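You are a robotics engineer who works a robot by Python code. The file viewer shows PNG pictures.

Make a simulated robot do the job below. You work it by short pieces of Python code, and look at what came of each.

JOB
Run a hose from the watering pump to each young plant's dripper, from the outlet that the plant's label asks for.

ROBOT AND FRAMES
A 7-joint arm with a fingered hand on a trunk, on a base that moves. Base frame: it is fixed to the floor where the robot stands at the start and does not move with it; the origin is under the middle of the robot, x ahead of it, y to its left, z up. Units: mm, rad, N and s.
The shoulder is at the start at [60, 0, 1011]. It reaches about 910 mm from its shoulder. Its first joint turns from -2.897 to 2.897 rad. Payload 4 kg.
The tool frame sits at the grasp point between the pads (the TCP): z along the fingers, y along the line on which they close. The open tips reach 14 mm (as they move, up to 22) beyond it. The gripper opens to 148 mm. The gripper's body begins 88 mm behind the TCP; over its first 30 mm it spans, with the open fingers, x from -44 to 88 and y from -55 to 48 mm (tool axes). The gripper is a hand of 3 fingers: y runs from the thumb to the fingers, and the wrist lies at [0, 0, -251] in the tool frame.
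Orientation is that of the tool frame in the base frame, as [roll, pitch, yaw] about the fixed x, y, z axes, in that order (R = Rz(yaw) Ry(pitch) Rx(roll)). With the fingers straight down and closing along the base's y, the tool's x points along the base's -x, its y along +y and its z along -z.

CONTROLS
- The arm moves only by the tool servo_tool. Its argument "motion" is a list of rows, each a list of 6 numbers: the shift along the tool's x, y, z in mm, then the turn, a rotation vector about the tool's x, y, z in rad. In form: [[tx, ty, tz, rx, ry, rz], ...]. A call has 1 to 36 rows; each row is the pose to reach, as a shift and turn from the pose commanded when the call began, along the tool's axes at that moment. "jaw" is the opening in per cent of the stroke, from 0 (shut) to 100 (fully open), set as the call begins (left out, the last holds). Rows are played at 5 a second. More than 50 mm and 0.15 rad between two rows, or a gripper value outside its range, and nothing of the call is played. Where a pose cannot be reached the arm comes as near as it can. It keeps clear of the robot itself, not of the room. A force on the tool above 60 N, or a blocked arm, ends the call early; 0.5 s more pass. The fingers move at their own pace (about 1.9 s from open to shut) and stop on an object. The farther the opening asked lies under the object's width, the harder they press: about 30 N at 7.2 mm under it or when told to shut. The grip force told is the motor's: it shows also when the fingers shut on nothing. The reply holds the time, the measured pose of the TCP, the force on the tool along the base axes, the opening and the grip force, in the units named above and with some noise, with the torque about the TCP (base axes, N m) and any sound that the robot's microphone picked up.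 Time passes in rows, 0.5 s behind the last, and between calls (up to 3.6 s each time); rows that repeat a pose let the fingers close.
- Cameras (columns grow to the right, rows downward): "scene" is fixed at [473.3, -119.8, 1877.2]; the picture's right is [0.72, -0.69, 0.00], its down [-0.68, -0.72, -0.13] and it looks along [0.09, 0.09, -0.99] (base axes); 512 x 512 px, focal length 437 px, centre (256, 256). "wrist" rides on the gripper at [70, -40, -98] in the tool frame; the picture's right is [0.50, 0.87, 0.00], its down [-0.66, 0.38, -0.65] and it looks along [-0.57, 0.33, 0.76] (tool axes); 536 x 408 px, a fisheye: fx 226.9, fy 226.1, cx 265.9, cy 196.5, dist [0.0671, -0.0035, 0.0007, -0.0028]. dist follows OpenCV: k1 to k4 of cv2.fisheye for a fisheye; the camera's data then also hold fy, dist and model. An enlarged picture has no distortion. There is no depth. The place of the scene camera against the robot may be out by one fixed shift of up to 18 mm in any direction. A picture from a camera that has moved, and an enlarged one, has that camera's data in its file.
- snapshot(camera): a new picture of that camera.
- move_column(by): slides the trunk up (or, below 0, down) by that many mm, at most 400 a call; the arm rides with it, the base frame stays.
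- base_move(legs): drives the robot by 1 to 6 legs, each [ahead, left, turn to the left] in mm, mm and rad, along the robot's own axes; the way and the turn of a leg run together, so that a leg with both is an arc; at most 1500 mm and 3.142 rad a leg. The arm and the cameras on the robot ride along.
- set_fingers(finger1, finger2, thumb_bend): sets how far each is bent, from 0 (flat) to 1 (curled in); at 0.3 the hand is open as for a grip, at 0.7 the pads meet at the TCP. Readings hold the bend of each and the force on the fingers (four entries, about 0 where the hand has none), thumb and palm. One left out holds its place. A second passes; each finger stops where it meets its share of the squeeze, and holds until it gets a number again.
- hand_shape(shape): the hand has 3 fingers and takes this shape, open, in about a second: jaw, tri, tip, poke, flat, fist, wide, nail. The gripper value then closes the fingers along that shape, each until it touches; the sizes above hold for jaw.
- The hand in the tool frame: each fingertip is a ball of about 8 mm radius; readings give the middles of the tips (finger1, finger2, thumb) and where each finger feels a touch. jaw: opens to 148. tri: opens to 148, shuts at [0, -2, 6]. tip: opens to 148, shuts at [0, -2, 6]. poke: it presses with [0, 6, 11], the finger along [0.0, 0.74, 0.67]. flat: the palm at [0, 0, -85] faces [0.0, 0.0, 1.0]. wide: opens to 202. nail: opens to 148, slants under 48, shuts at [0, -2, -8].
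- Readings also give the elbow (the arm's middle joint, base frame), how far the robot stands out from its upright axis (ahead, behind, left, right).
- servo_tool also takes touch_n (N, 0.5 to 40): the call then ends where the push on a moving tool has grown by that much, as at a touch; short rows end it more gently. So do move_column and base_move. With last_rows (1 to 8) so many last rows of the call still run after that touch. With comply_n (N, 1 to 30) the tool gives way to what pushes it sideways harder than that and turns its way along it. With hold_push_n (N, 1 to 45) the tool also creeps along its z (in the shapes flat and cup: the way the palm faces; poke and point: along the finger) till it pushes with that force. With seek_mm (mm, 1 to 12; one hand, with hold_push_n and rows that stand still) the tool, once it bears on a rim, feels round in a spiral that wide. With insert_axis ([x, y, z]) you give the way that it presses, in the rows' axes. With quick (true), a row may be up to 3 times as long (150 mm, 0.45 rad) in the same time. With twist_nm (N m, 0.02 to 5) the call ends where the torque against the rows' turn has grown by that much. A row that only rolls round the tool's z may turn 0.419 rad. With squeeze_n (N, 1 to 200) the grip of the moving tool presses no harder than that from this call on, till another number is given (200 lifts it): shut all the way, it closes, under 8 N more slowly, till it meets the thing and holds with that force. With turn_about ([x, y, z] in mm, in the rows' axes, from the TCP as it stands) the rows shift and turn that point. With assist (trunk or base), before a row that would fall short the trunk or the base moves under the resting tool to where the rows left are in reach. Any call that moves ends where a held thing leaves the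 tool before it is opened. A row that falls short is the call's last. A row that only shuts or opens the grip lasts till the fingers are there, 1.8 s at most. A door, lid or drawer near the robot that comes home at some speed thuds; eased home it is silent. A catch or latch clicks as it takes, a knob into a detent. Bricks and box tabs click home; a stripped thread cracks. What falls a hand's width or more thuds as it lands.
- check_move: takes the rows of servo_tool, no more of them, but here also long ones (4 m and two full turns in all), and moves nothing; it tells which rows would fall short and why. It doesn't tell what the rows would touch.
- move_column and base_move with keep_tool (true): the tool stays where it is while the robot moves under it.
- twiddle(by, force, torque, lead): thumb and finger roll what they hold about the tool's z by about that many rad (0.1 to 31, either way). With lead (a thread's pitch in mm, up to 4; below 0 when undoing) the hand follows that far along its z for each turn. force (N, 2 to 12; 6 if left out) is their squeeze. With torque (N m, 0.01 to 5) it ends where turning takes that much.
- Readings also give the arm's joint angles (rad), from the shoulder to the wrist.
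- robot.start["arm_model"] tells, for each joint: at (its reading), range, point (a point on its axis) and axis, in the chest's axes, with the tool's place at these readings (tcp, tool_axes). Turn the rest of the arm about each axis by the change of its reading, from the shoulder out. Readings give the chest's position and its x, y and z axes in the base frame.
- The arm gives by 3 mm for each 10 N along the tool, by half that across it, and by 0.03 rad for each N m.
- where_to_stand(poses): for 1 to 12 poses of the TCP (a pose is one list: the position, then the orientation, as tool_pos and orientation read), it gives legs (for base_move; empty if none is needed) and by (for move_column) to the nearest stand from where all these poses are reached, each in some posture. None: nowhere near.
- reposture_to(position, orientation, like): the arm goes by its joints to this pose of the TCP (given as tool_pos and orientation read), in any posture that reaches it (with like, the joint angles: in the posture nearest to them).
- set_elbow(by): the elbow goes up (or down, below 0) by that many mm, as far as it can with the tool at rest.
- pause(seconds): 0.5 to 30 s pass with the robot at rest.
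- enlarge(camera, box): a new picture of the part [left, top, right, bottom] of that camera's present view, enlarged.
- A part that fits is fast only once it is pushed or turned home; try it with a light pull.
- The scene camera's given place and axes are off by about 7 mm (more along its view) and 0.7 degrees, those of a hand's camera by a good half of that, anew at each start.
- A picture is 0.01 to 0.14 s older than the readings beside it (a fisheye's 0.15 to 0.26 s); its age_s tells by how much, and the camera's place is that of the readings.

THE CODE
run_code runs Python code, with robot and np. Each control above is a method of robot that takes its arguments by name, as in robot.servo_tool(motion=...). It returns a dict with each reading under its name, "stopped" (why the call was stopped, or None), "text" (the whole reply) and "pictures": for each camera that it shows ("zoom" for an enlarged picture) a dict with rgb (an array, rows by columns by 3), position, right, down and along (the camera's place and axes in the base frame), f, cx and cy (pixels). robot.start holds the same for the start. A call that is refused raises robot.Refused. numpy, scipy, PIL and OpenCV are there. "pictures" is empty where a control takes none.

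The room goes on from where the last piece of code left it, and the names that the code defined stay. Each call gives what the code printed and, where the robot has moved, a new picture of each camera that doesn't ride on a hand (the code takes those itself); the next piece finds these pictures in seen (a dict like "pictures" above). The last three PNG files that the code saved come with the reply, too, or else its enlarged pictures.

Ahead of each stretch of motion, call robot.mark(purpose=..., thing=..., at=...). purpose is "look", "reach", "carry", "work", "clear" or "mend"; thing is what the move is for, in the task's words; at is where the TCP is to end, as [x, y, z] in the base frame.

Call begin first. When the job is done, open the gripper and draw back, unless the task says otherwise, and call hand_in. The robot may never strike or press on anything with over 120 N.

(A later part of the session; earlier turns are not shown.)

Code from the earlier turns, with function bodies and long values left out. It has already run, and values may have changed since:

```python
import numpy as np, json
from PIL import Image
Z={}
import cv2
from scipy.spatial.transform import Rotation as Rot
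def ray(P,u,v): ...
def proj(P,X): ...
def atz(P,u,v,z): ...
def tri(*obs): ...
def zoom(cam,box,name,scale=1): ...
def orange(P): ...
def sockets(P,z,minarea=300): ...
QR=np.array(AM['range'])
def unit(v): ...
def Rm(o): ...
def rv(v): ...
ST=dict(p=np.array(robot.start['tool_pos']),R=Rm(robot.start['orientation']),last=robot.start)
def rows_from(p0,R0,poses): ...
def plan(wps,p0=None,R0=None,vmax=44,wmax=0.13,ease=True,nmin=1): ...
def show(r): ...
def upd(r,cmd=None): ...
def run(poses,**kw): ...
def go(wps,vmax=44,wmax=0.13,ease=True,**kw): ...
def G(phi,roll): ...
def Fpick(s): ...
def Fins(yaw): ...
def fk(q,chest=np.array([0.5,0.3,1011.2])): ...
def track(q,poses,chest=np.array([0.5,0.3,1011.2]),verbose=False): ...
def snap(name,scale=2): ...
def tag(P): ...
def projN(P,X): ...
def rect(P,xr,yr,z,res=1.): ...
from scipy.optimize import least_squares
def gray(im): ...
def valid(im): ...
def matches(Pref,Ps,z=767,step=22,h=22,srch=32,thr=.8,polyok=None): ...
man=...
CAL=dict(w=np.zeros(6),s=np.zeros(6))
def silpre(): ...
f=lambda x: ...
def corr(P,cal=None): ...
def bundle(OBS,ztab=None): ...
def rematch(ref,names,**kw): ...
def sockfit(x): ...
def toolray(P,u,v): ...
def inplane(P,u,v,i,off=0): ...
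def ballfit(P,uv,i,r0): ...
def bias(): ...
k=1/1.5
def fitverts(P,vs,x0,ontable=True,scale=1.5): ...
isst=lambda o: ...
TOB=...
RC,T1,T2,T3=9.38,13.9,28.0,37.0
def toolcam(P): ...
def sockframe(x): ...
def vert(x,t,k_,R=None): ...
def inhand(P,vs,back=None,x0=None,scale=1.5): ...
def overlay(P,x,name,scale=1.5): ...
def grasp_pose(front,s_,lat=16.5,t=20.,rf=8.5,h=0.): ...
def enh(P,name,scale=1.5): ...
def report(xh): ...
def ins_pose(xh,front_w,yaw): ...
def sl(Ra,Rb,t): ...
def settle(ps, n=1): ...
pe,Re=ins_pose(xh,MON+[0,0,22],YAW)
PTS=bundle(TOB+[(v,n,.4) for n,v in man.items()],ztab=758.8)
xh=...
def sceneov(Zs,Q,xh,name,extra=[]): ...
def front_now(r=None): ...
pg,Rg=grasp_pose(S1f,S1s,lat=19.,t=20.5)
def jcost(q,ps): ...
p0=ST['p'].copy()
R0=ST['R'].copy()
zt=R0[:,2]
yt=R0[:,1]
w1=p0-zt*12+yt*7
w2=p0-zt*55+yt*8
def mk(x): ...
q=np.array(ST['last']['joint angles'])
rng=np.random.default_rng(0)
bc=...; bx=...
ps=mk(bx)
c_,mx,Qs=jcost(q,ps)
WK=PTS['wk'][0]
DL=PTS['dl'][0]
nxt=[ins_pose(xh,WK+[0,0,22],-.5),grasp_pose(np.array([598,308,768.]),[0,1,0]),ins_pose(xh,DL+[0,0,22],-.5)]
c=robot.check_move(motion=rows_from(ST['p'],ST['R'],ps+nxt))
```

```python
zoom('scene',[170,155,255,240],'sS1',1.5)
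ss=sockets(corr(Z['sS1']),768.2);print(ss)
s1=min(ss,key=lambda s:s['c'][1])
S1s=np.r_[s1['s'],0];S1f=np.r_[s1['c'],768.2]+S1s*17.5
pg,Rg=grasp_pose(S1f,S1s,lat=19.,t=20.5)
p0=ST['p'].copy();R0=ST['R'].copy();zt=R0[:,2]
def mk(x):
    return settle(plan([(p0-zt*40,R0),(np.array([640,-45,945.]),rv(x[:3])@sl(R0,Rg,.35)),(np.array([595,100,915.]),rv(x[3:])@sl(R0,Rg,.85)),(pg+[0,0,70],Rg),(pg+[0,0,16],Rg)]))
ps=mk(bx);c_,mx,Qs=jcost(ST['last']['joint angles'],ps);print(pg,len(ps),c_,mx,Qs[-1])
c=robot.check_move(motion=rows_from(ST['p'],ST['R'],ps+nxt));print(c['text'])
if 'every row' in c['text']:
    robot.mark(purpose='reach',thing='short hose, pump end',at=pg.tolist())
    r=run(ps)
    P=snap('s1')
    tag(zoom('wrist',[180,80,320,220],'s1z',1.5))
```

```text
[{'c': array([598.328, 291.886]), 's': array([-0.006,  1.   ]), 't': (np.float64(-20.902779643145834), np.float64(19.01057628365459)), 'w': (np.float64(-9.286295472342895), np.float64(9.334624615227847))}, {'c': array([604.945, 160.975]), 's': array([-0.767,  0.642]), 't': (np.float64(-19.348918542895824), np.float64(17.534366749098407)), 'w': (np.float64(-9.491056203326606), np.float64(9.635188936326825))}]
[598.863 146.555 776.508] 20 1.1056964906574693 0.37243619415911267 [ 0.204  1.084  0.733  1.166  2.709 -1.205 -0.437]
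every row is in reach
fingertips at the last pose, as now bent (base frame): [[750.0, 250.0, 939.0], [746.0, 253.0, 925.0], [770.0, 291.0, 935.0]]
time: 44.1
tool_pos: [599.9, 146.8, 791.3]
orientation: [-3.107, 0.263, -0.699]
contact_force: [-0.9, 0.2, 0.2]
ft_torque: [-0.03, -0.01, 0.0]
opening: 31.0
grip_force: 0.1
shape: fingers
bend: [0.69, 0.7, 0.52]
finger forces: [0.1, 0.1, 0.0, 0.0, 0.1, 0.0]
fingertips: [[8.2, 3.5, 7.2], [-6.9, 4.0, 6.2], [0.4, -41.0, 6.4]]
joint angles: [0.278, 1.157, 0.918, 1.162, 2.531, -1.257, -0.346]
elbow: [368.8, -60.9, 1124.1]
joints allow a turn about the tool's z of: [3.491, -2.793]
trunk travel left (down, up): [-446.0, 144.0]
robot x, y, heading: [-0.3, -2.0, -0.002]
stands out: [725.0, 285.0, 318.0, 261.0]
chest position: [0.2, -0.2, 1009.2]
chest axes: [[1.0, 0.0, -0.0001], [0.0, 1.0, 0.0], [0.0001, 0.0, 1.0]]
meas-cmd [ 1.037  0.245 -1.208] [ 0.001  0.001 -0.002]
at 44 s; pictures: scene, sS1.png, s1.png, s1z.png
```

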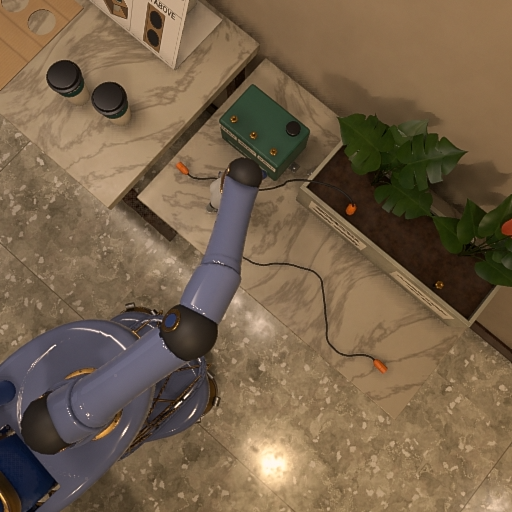

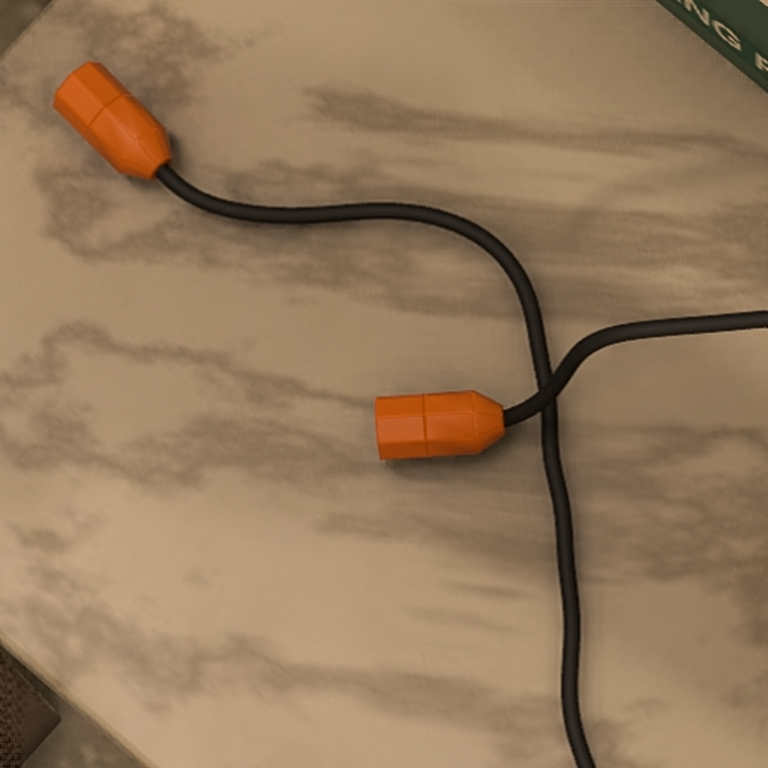

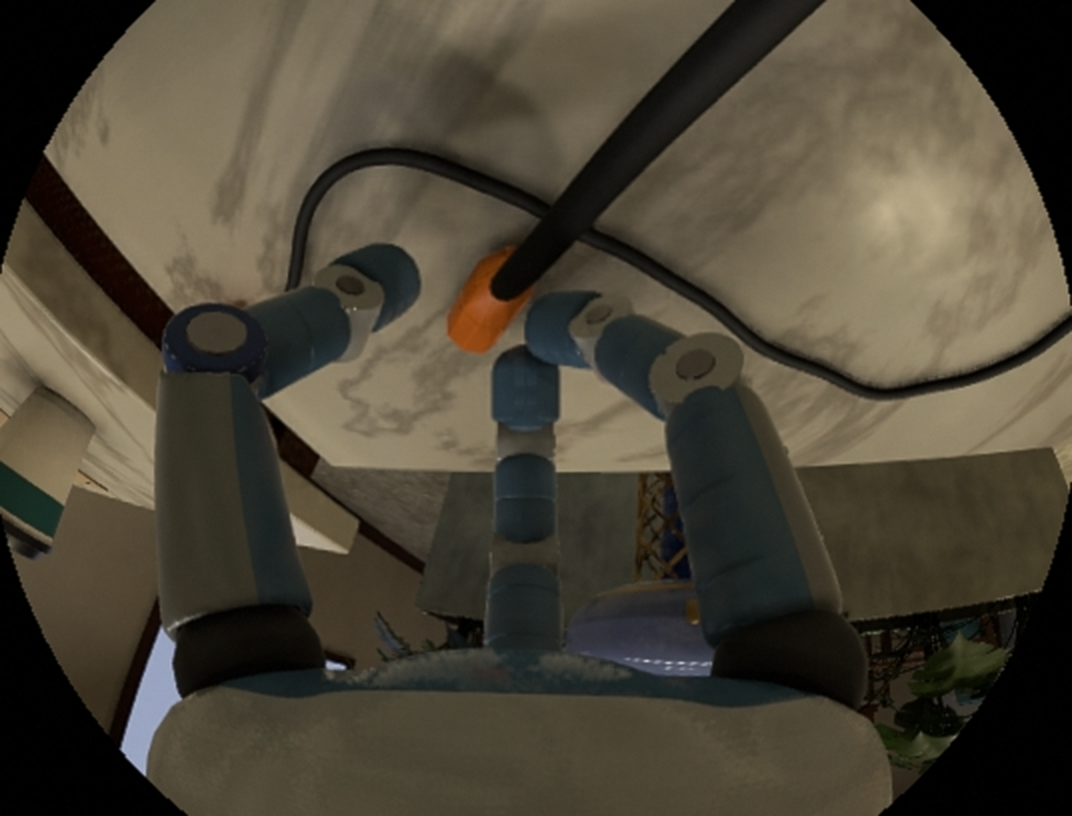

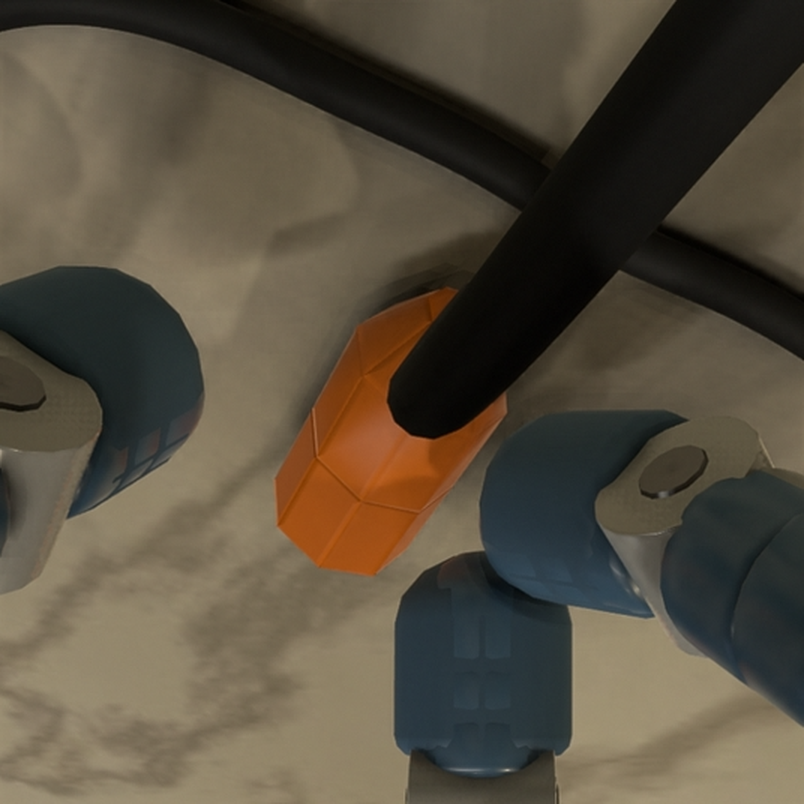

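```python
def fitworld(P,vs,x0,scale=1.5):
    Q=corr(P)
    def f(x):
        front=x[:3];s_=np.array([np.cos(x[3])*np.cos(x[4]),np.sin(x[3])*np.cos(x[4]),np.sin(x[4])]);l=unit(np.cross([0,0,1],s_));up=np.cross(s_,l);res=[]
        for j,t in enumerate([0,T1,T2]):
            for k_,uv in vs[j].items():
                a=x[5]+k_*np.pi/4;X=front-s_*t+RC*(np.cos(a)*up-np.sin(a)*l);res+=list(proj(Q,X)-np.array(uv)/scale)
        res.append((front[2]-max(0,s_[2]*T2)-RC-CAL['z'])*2);return np.array(res)
    s=least_squares(f,x0,loss='soft_l1');print(s.x,np.sqrt(np.mean(s.fun**2)),s.fun[-1]/2);return s.x
x=fitworld(Z['s1z'],[{2:(276,482),1:(278,526),0:(318,565),-1:(375,575)},{2:(313,412),1:(316,458),0:(360,501),-1:(420,513)},{2:(357,329),1:(362,376)}],[*S1f,np.arctan2(S1s[1],S1s[0]),0,0])
print(S1f,np.arctan2(S1s[1],S1s[0]))
pg,Rg=grasp_pose(x[:3],[np.cos(x[3]),np.sin(x[3]),0],t=21);print(pg,ST['last']['tool_pos'],Rot.from_matrix(Rg@ST['R'].T).as_rotvec())
```

```text
[589.906 171.749 767.982   2.459  -0.005   0.052] 0.7521629613558924 -0.2653729409822745
[591.525 172.206 768.2  ] 2.4447629470107253
[599.582 147.833 776.508] [599.9, 146.8, 791.3] [-0.    -0.     0.015]
at 44 s; pictures: none, as the robot has not moved
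```

```python
def lower_to(pg,Rg):
    pc=pg-bias();p0=ST['p'].copy();h=p0[2]-pc[2]
    ds=[d for d in(h-4,h-8.5,h-12) if d>3.5]+[2.5,1,0,-1,-2,-3,-4]
    poses=[(np.r_[pc[:2],pc[2]+d],Rg) for d in ds]
    r=run(poses,touch_n=2.5)
    if r['stopped']: ST['p']=np.r_[pc[:2],r['tool_pos'][2]];ST['R']=Rg.copy()
    print('off',np.array(r['tool_pos'])-pg);return r
r=lower_to(pg,Rg)
P=snap('s2')
tag(zoom('wrist',[180,90,320,230],'s2z',1.5))
```

```text
time: 46.4
tool_pos: [599.5, 147.2, 776.8]
orientation: [-3.102, 0.261, -0.682]
contact_force: [0.4, 0.0, 4.9]
ft_torque: [-0.01, -0.02, 0.01]
opening: 30.1
grip_force: 2.7
shape: fingers
bend: [0.7, 0.69, 0.52]
finger forces: [5.8, 0.1, 0.0, 0.1, 0.1, 0.1]
fingertips: [[5.9, 4.1, 7.3], [-8.1, 4.3, 7.4], [0.4, -41.0, 6.4]]
touch: [[5.7, -0.3, 14.1], -, -]
joint angles: [0.272, 1.182, 0.911, 1.161, 2.515, -1.239, -0.361]
elbow: [376.9, -56.6, 1118.5]
joints allow a turn about the tool's z of: [3.491, -2.793]
trunk travel left (down, up): [-445.0, 145.0]
robot x, y, heading: [-0.3, -2.0, -0.002]
stands out: [726.0, 285.0, 318.0, 261.0]
chest position: [0.0, -0.4, 1009.3]
chest axes: [[1.0, 0.0, 0.0002], [0.0, 1.0, 0.0001], [-0.0002, -0.0001, 1.0]]
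stopped in row 9: the force on the tool changed by as much as was asked; the commanded pose now lies on the row's line, as far along as the tool got
meas-cmd [0. 0. 0.] [0. 0. 0.]
off [-0.082 -0.633  0.292]
at 46 s; pictures: scene, s2.png, s2z.png
```

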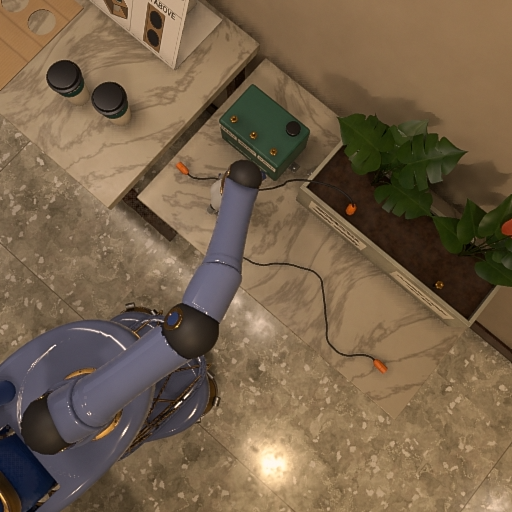

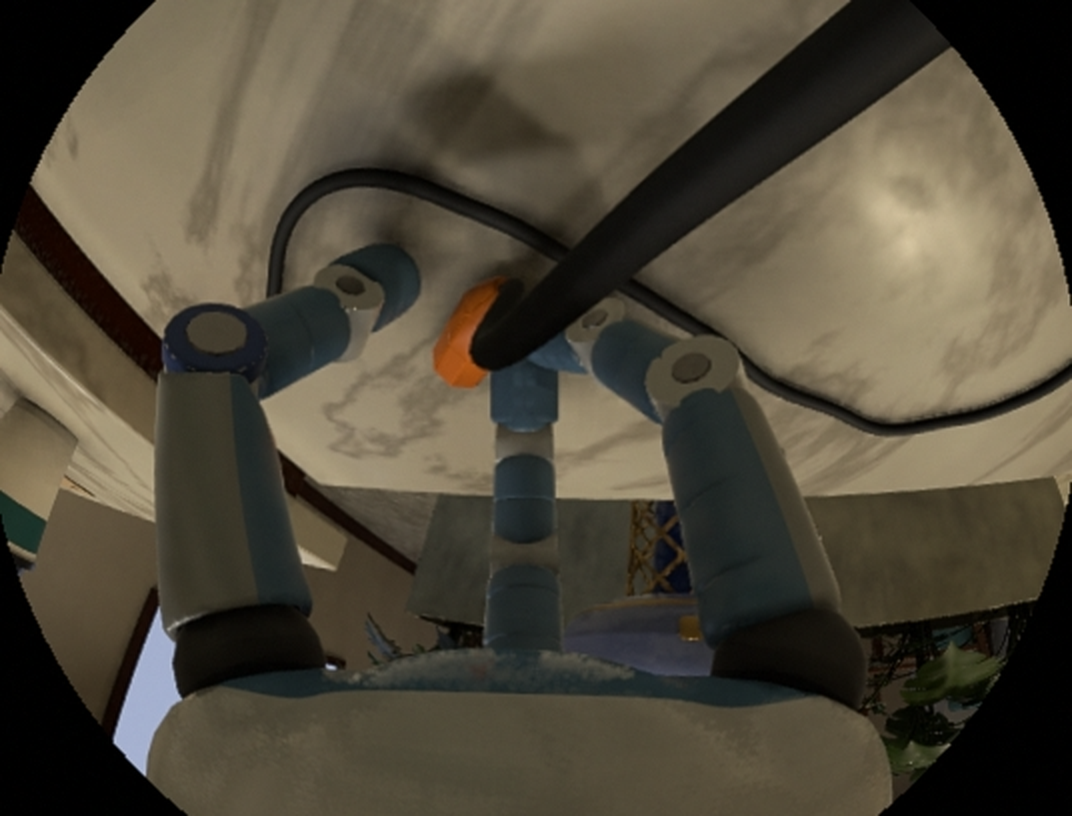

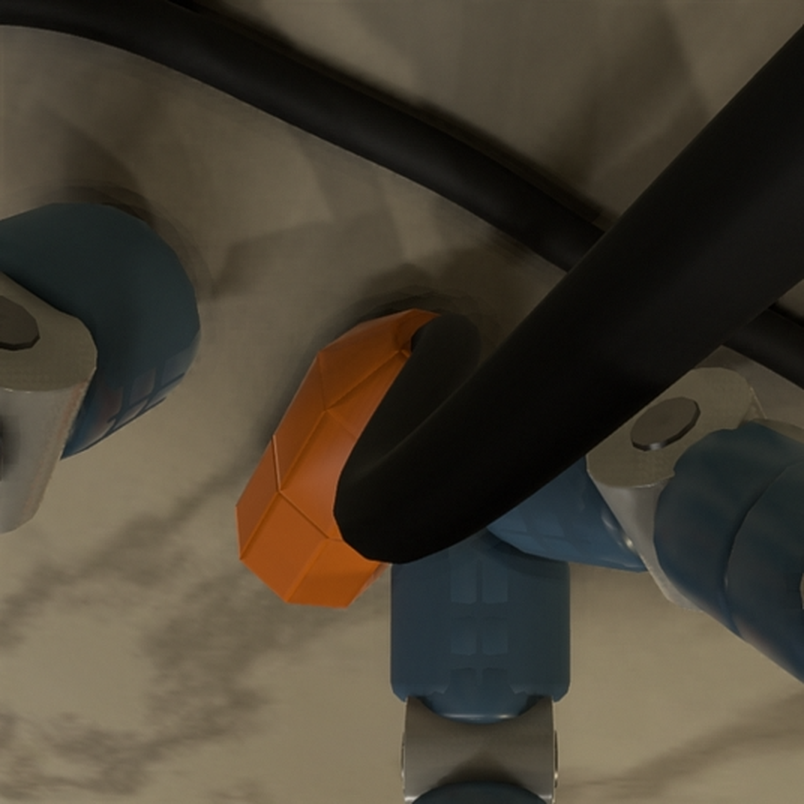

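```python
r=robot.set_fingers(thumb_bend=.72);show(r);upd(r)
t=np.array(r['fingertips']);ff=r['finger forces']
good=(-25<t[2,1]<-19) and ff[0]>4 and ff[1]>4 and t[0,0]-t[1,0]<20
YAW=-.55
pe,Re=ins_pose(xh,WK+[0,0,21],YAW);R0=ST['R'];p0=ST['p']
ps=settle(plan([(p0+[0,0,14],R0),(p0+[3,4,60],sl(R0,Re,.12)),(np.array([650,175,905.]),sl(R0,Re,.55)),(np.array([718,198,936.]),sl(R0,Re,.92)),(pe,Re)],vmax=38))
c_,mx,Qs=jcost(r['joint angles'],ps);print(good,pe,len(ps),mx,Qs[-1])
c=robot.check_move(motion=rows_from(ST['p'],ST['R'],ps));print(c['text'])
if good and 'every row' in c['text']:
    robot.mark(purpose='carry',thing='short hose, pump end, to the WEEKLY outlet',at=pe.tolist())
    r=run(ps)
P=snap('w1')
tag(zoom('wrist',[190,110,330,250],'w1z',1.5))
```

```text
time: 47.5
tool_pos: [599.2, 148.0, 778.9]
orientation: [-3.101, 0.259, -0.68]
contact_force: [2.9, 0.5, 9.0]
mean force: [1.01, 1.02, 5.9]
ft_torque: [0.11, -0.09, 0.01]
opening: 15.8
grip_force: 19.6
shape: fingers
bend: [0.68, 0.67, 0.68]
finger forces: [13.4, 5.5, 0.0, 0.0, 20.3, 0.0]
fingertips: [[5.2, 10.2, 7.7], [-9.7, 7.0, 7.1], [-0.4, -20.2, 11.3]]
touch: [[5.3, 4.5, 11.0], [-9.2, 2.2, 9.1], [-0.1, -17.6, 12.9]]
joint angles: [0.271, 1.178, 0.913, 1.159, 2.515, -1.241, -0.36]
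elbow: [375.1, -54.9, 1119.8]
trunk travel left (down, up): [-445.0, 145.0]
robot x, y, heading: [-0.2, -2.0, -0.002]
stands out: [726.0, 285.0, 318.0, 261.0]
chest position: [0.0, -0.3, 1009.3]
chest axes: [[1.0, -0.0001, 0.0002], [0.0001, 1.0, 0.0], [-0.0002, 0.0, 1.0]]
meas-cmd [0.655 0.413 2.1  ] [ 0.003 -0.006  0.001]
True [751.252 196.155 932.896] 17 0.10934916547568285 [-0.428  1.001  0.279  1.22   1.381 -1.185  0.642]
every row is in reach
fingertips at the last pose, as now bent (base frame): [[754.0, 184.0, 934.0], [752.0, 191.0, 920.0], [772.0, 208.0, 931.0]]
time: 51.4
tool_pos: [751.3, 197.3, 930.9]
orientation: [-2.861, -1.262, -0.84]
contact_force: [-0.3, -0.5, 0.4]
ft_torque: [0.02, 0.0, 0.01]
opening: 14.5
grip_force: 16.6
shape: fingers
bend: [0.67, 0.63, 0.68]
finger forces: [11.4, 4.7, 0.1, 0.1, 17.3, 0.1]
fingertips: [[13.4, 3.6, 7.3], [-19.1, 3.4, 9.9], [0.0, -22.1, 11.1]]
touch: [[9.9, 0.6, 7.6], [-18.0, -0.5, 12.1], [0.0, -16.2, 10.6]]
joint angles: [-0.414, 1.009, 0.311, 1.211, 1.363, -1.199, 0.632]
elbow: [331.9, 132.0, 1156.5]
joints allow a turn about the tool's z of: [2.443, -3.665]
trunk travel left (down, up): [-445.0, 145.0]
robot x, y, heading: [-0.3, -2.0, -0.002]
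stands out: [786.0, 285.0, 383.0, 261.0]
chest position: [0.2, -0.1, 1009.2]
chest axes: [[1.0, 0.0, -0.0002], [0.0, 1.0, -0.0002], [0.0002, 0.0002, 1.0]]
meas-cmd [ 0.048  1.145 -1.996] [0.    0.001 0.004]
at 51 s; pictures: scene, w1.png, w1z.png
```

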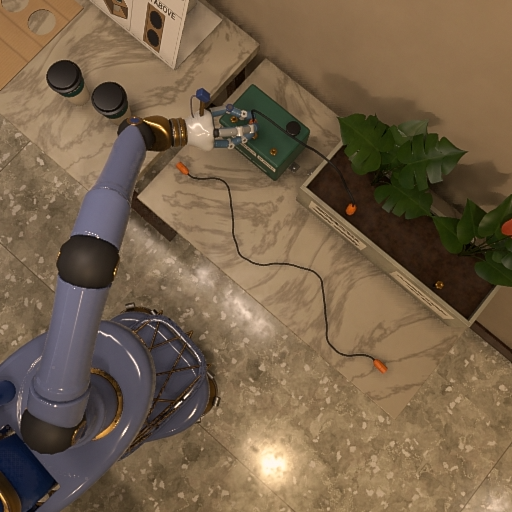

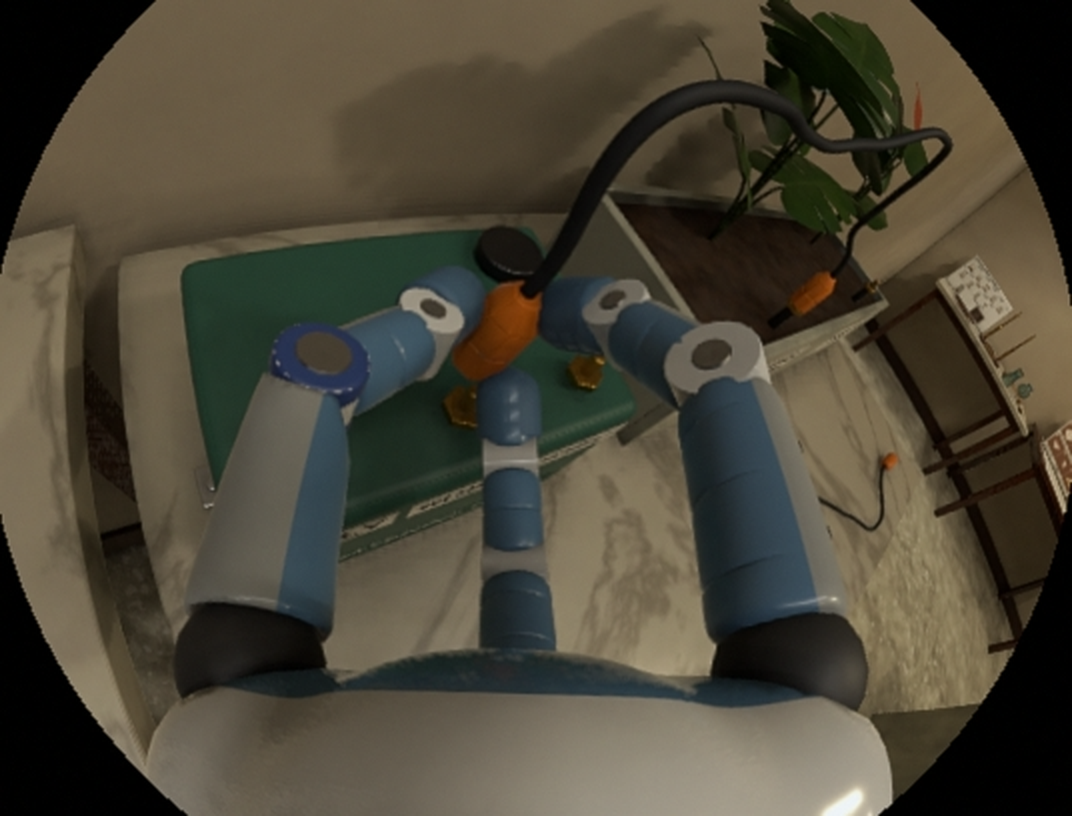

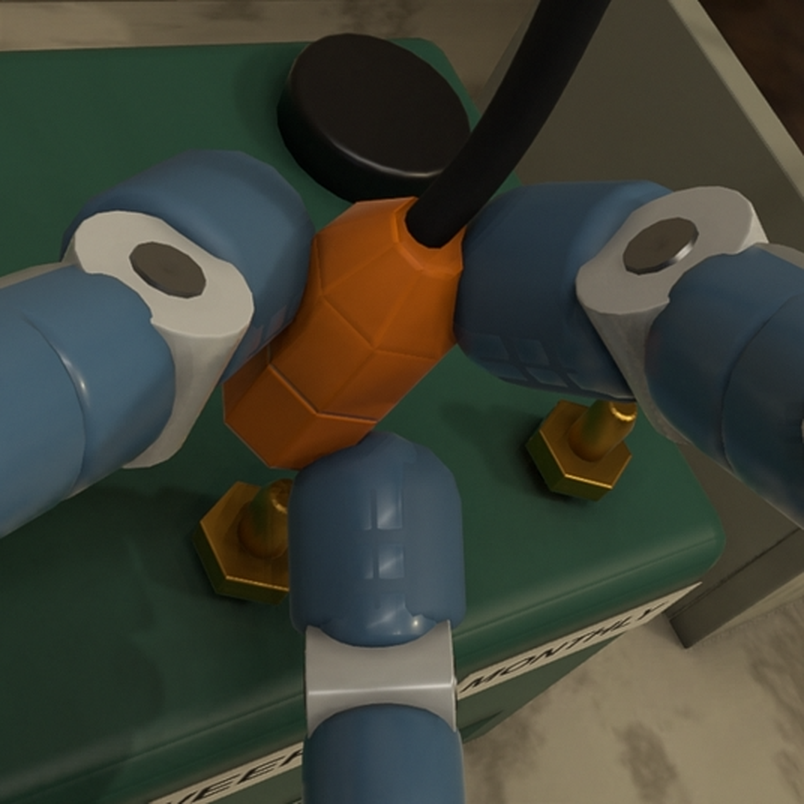

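```python
P=snap('w1b')
tag(zoom('wrist',[190,110,330,250],'w1zb',1.5))
print(np.abs(Z['w1zb']['rgb'].astype(float)-Z['w1z']['rgb']).mean())
xh1=inhand(Z['w1z'],[{1:(225,420),0:(270,467)},{1:(269,364),0:(316,413),-1:(375,421)},{1:(325,293),0:(375,350),-1:(443,355)}],back=(432,228))
report(xh1)
Q=corr(Z['w1z']);print('socket front world',Q['pt']+Q['Rt']@xh1[:3],Q['Rt']@sockframe(xh1)[0],'WK',WK,proj(Q,WK)*1.5,proj(Q,PTS['mo'][0])*1.5)
_=enh(Z['w1zb'],'en')
zoom('scene',[220,95,290,165],'sw1',1.5)
```

```text
3.1760541972970966
front [-17.81   -8.031  18.463] back dir [ 0.938  0.012 -0.346] angles deg [  0.743 -20.236   2.665] rms 1.2998337257305916 sd [1.37  0.38  1.567 0.009 0.019 0.018]
tip in socket frame [33.284 11.225  0.372] 11.231313287071814
tip in socket frame [ 1.891 11.447 -8.429] 14.215628530800648
tip in socket frame [ 19.085 -14.299  -0.812] 14.321890929390028
socket front world [767.011 198.65  909.528] [-0.098 -0.049  0.994] WK [765.605 196.368 888.22 ] [261.895 495.68 ] [600.676 407.488]
at 51 s; pictures: w1zb.png, en.png, sw1.png
```

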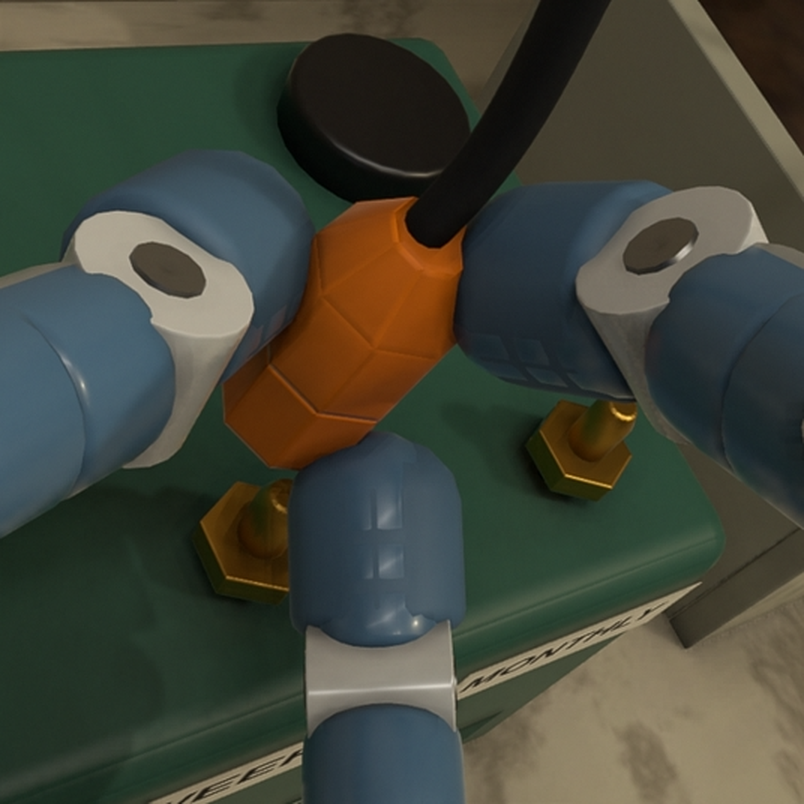

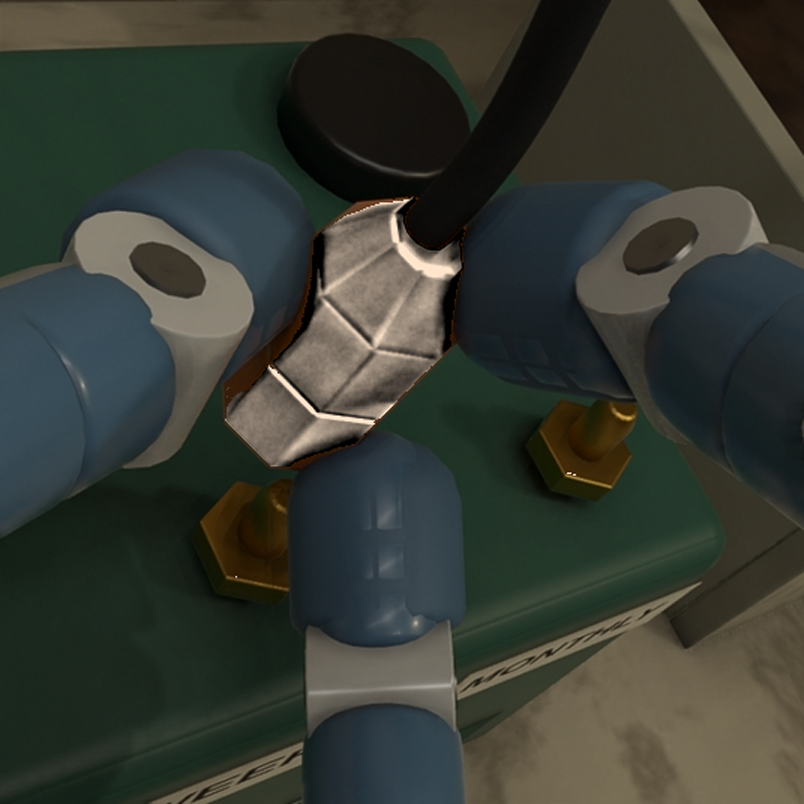

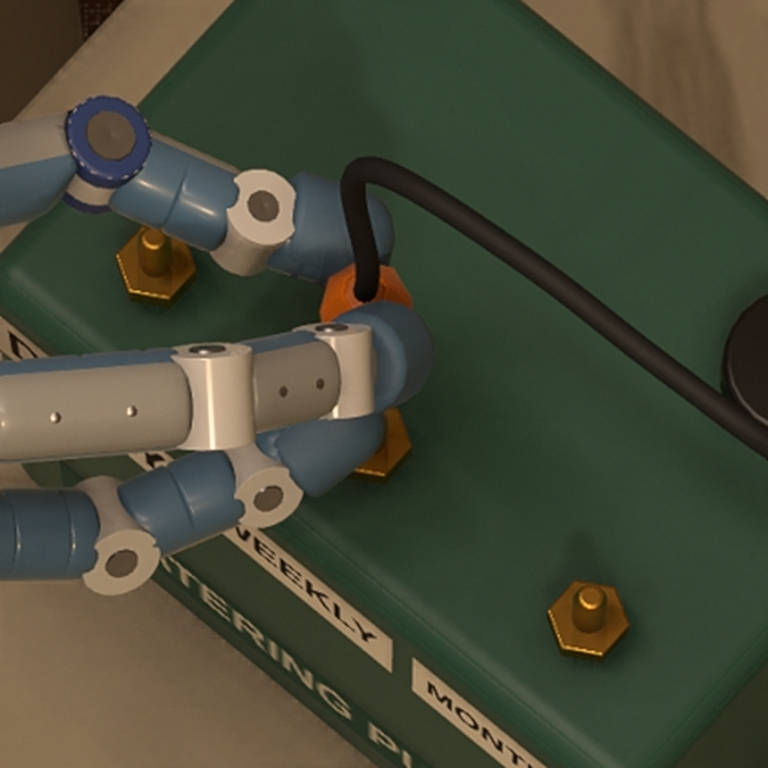

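```python
tag(zoom('wrist',[210,180,260,230],'w1a',1.5))
tag(zoom('wrist',[270,162,320,212],'w1m',1.5))
A=cv2.resize(Z['pump']['rgb'][170:390,80:330],None,fx=4,fy=4,interpolation=cv2.INTER_CUBIC)
B=cv2.resize(Z['wa']['rgb'][350:450,70:280],None,fx=4,fy=4,interpolation=cv2.INTER_CUBIC)
B=np.pad(np.clip(B*1.6,0,255).astype(np.uint8),((0,0),(0,160),(0,0)))
Image.fromarray(np.vstack([A,B])).save('pz.png')
```

```text
at 51 s; pictures: w1a.png, w1m.png, pz.png
```

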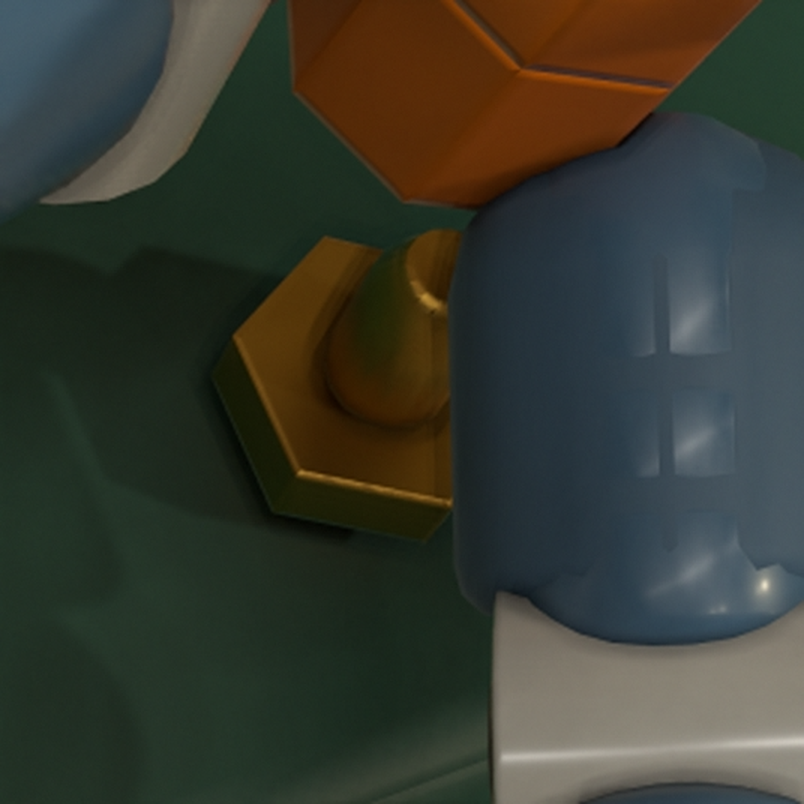

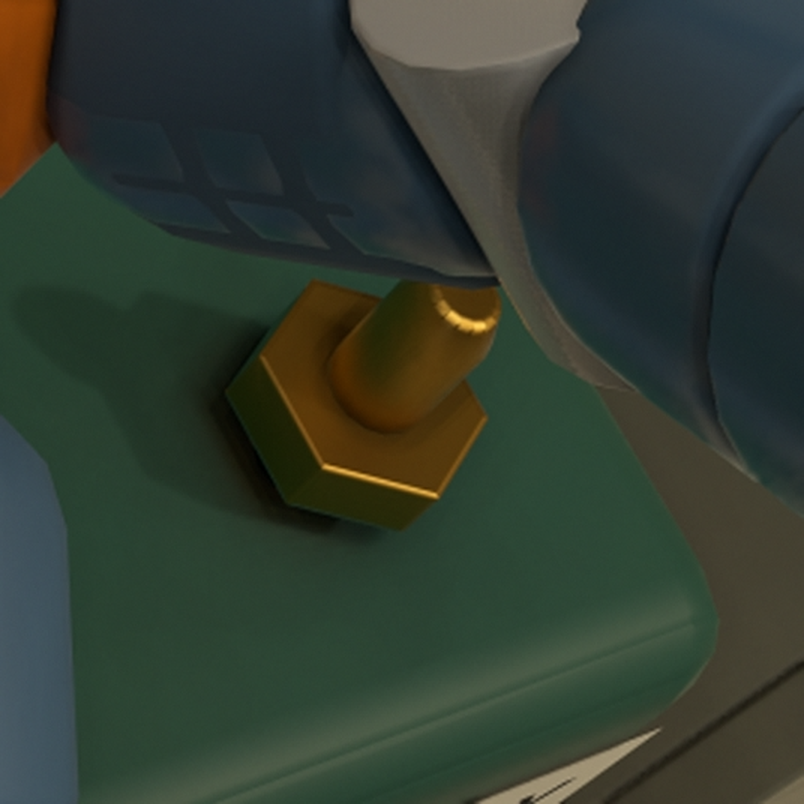

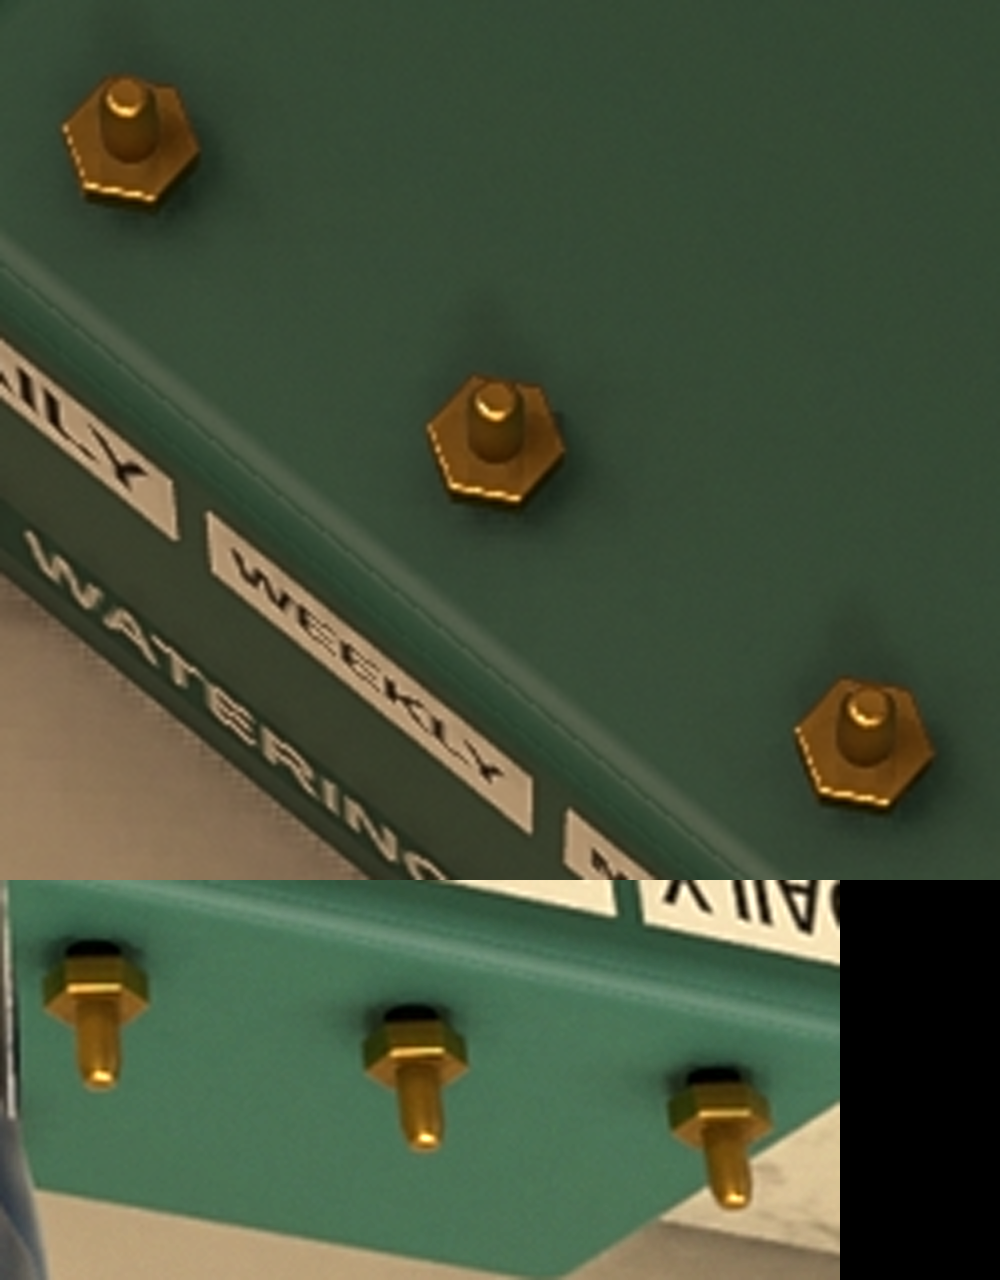

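```python
sp=lambda u,v:(Z['pump'],80+u/4,170+v/4);wa=lambda u,v:(Z['wa'],70+u/4,350+v/4)
man['dl']=[sp(125,96),wa(734,321)];man['dlhex']=[sp(131,136.3),wa(720,244)]
man['wk']=[sp(495,399),wa(425,263),(Z['w1a'],449*k,266*k)];man['wkhex']=[sp(496,437.8),wa(415,184),(Z['w1a'],389*k,367*k)]
man['mo']=[sp(869,705),wa(101,202),(Z['w1m'],466*k,301*k)];man['mohex']=[sp(863.8,741.7),wa(97,120),(Z['w1m'],376*k,387*k)]
PTS=bundle(TOB+[(v,n,.3) for n,v in man.items()],ztab=758.8)
for n in('mon','monhex','fl','flhex','dl','dlhex','wk','wkhex','mo','mohex'):print(n,*PTS[n])
xh1=inhand(Z['w1z'],[{1:(225,420),0:(271,467)},{1:(270,366),0:(316,413),-1:(375,422)},{1:(323,293),0:(373,348),-1:(440,357)}],back=(432,228))
Q=corr(Z['w1z']);print('socket front world',Q['pt']+Q['Rt']@xh1[:3],Q['Rt']@sockframe(xh1)[0])
print('tip in this view',atz(corr(Z['w1a']),449*k,266*k,PTS['wk'][0][2]),'hex',atz(corr(Z['w1a']),389*k,367*k,PTS['wkhex'][0][2]))
print(sceneov(Z['sw1'],Q,xh1,'ov',[PTS['wkhex'][0]]))
overlay(Z['w1z'],xh1,'ov2')
```

```text
wrist [-5.571  5.581 -1.078] [ 9.27   3.557 -0.92 ] sd [0.469 0.328 0.627] [1.391 1.181 1.426]
scene [-2.138  3.86  -7.857] [ 4.461 -9.678  1.181] table 759.0752203058347 0.45694137535303475 tip [ 2.28  -0.558 10.6    1.559 -1.447] rms 0.24758926425624964
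[[ 0.158 -0.112  0.118  1.577  0.105 -0.366]
 [-0.129  0.227 -0.221  0.47   1.011 -1.609]
 [ 0.207 -0.417  0.215 -0.42  -0.07   0.345]
 [-0.525 -0.425 -0.469 -0.448 -0.201  0.755]
 [ 0.21   1.195 -0.113  0.15   0.006  0.277]]
mon [795.618 -94.026 900.664] [0.182 0.245 0.212]
monhex [795.725 -94.066 888.702] [0.061 0.061]
fl [ 821.167 -353.057  901.102] [0.009 0.009]
flhex [ 821.149 -352.55   889.58 ] [0.103 0.103]
dl [758.268 256.31  889.399] [0.015 0.015]
dlhex [758.836 256.549 876.713] [0.08 0.08]
wk [764.629 194.623 889.522] [0.13  0.044 0.105]
wkhex [764.728 194.417 877.092] [0.183 0.131 0.142]
mo [770.592 132.842 889.637] [0.21  0.23  0.398]
mohex [770.686 132.726 877.208] [0.143 0.27  0.27 ]
front [-18.859  -7.528  19.376] back dir [ 0.94   0.006 -0.341] angles deg [  0.343 -19.941   3.372] rms 1.0118279112851933 sd [1.195 0.35  1.382 0.008 0.015 0.019]
socket front world [767.271 198.01  908.22 ] [-0.091 -0.046  0.995]
tip in this view [764.562 193.417 889.522] hex [764.62  193.004 877.092]
(164, 144)
at 51 s; pictures: ov.png, ov2.png
```

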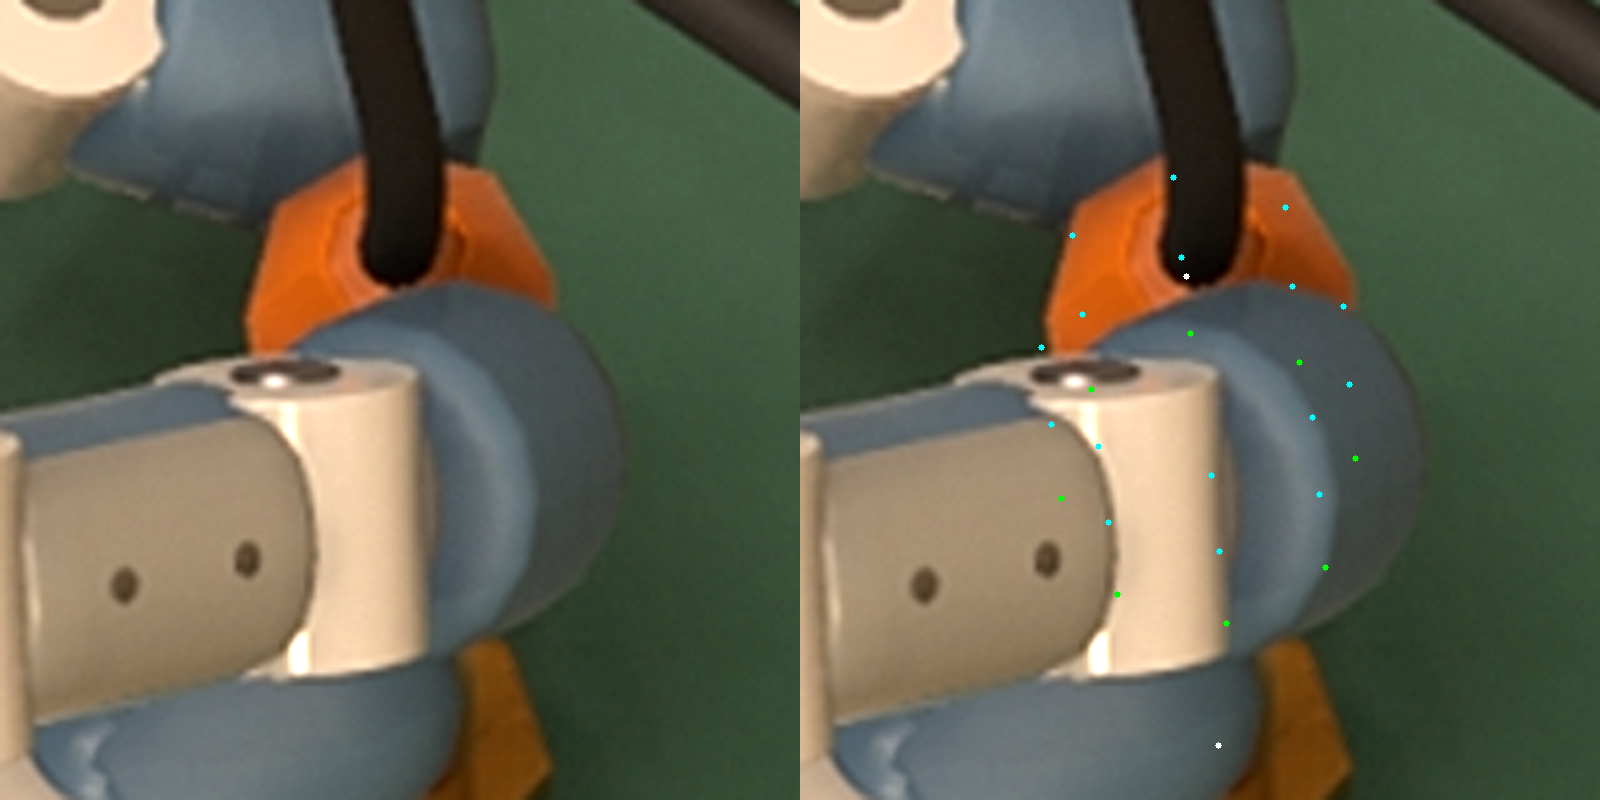

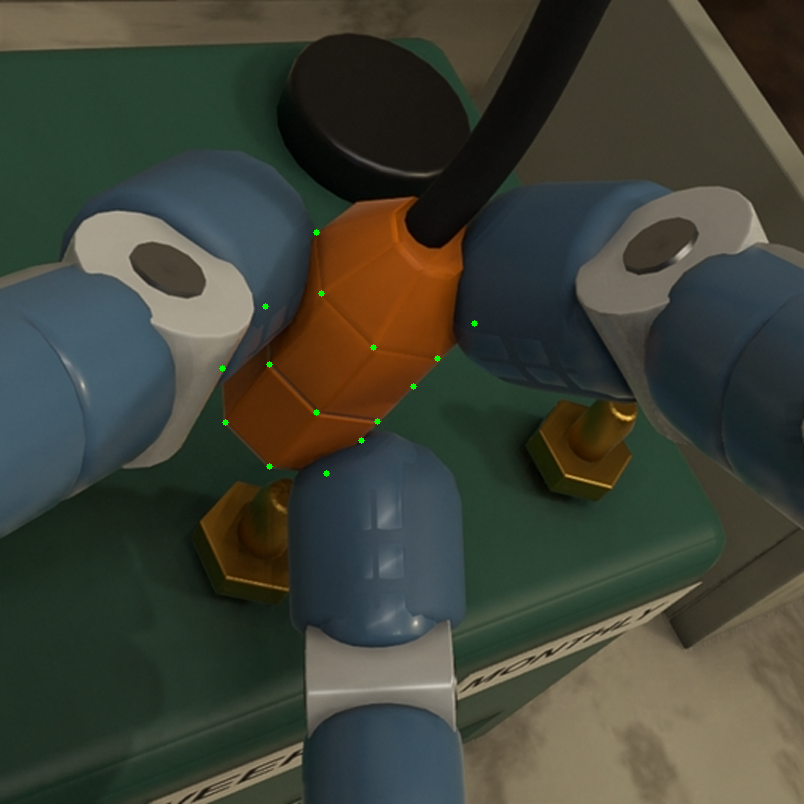

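```python
def align(xh_,delta):
    """turn the socket upright about its mouth and shift the mouth by delta; returns commanded pose"""
    Rme=Rm(ST['last']['orientation']);a=Rme@sockframe(xh_)[0];ax=np.cross(a,[0,0,1]);dR=rv(unit(ax)*np.arcsin(np.linalg.norm(ax)))
    f=ST['p']+ST['R']@xh_[:3];R=dR@ST['R'];return f+np.array(delta)-R@xh_[:3],R
xh=xh1
pa,Ra=align(xh,[-3.6,-4.6,-13.5])
robot.mark(purpose='carry',thing='short hose, pump end, to the WEEKLY outlet',at=pa.tolist())
ps=settle(plan([(pa,Ra)],vmax=7,wmax=.05))
r=run(ps);print(front_now())
P=snap('w2')
tag(zoom('wrist',[190,110,330,250],'w2z',1.5))
zoom('scene',[220,95,290,165],'sw2',1.5)
```

```text
time: 52.9
tool_pos: [750.8, 193.5, 919.7]
orientation: [3.118, -1.226, -0.552]
contact_force: [-0.1, 0.4, 0.6]
ft_torque: [0.0, 0.01, -0.01]
opening: 14.5
grip_force: 16.4
shape: fingers
bend: [0.67, 0.63, 0.68]
finger forces: [11.5, 4.7, 0.0, 0.1, 17.2, 0.0]
fingertips: [[13.4, 3.6, 7.3], [-19.1, 3.4, 9.9], [0.0, -22.1, 11.1]]
touch: [[10.9, -0.3, 7.7], [-18.2, -0.5, 11.4], [0.0, -16.8, 10.9]]
joint angles: [-0.405, 1.026, 0.325, 1.182, 1.414, -1.201, 0.504]
elbow: [334.9, 131.1, 1157.4]
joints allow a turn about the tool's z of: [2.443, -3.491]
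trunk travel left (down, up): [-445.0, 145.0]
robot x, y, heading: [-0.3, -2.0, -0.002]
stands out: [784.0, 285.0, 382.0, 261.0]
chest position: [0.2, -0.1, 1009.2]
chest axes: [[1.0, 0.0, -0.0001], [0.0, 1.0, -0.0002], [0.0001, 0.0002, 1.0]]
meas-cmd [ 0.987  0.806 -1.083] [-0.003  0.     0.004]
[764.744 193.214 895.343]
at 53 s; pictures: scene, w2.png, w2z.png, sw2.png
```

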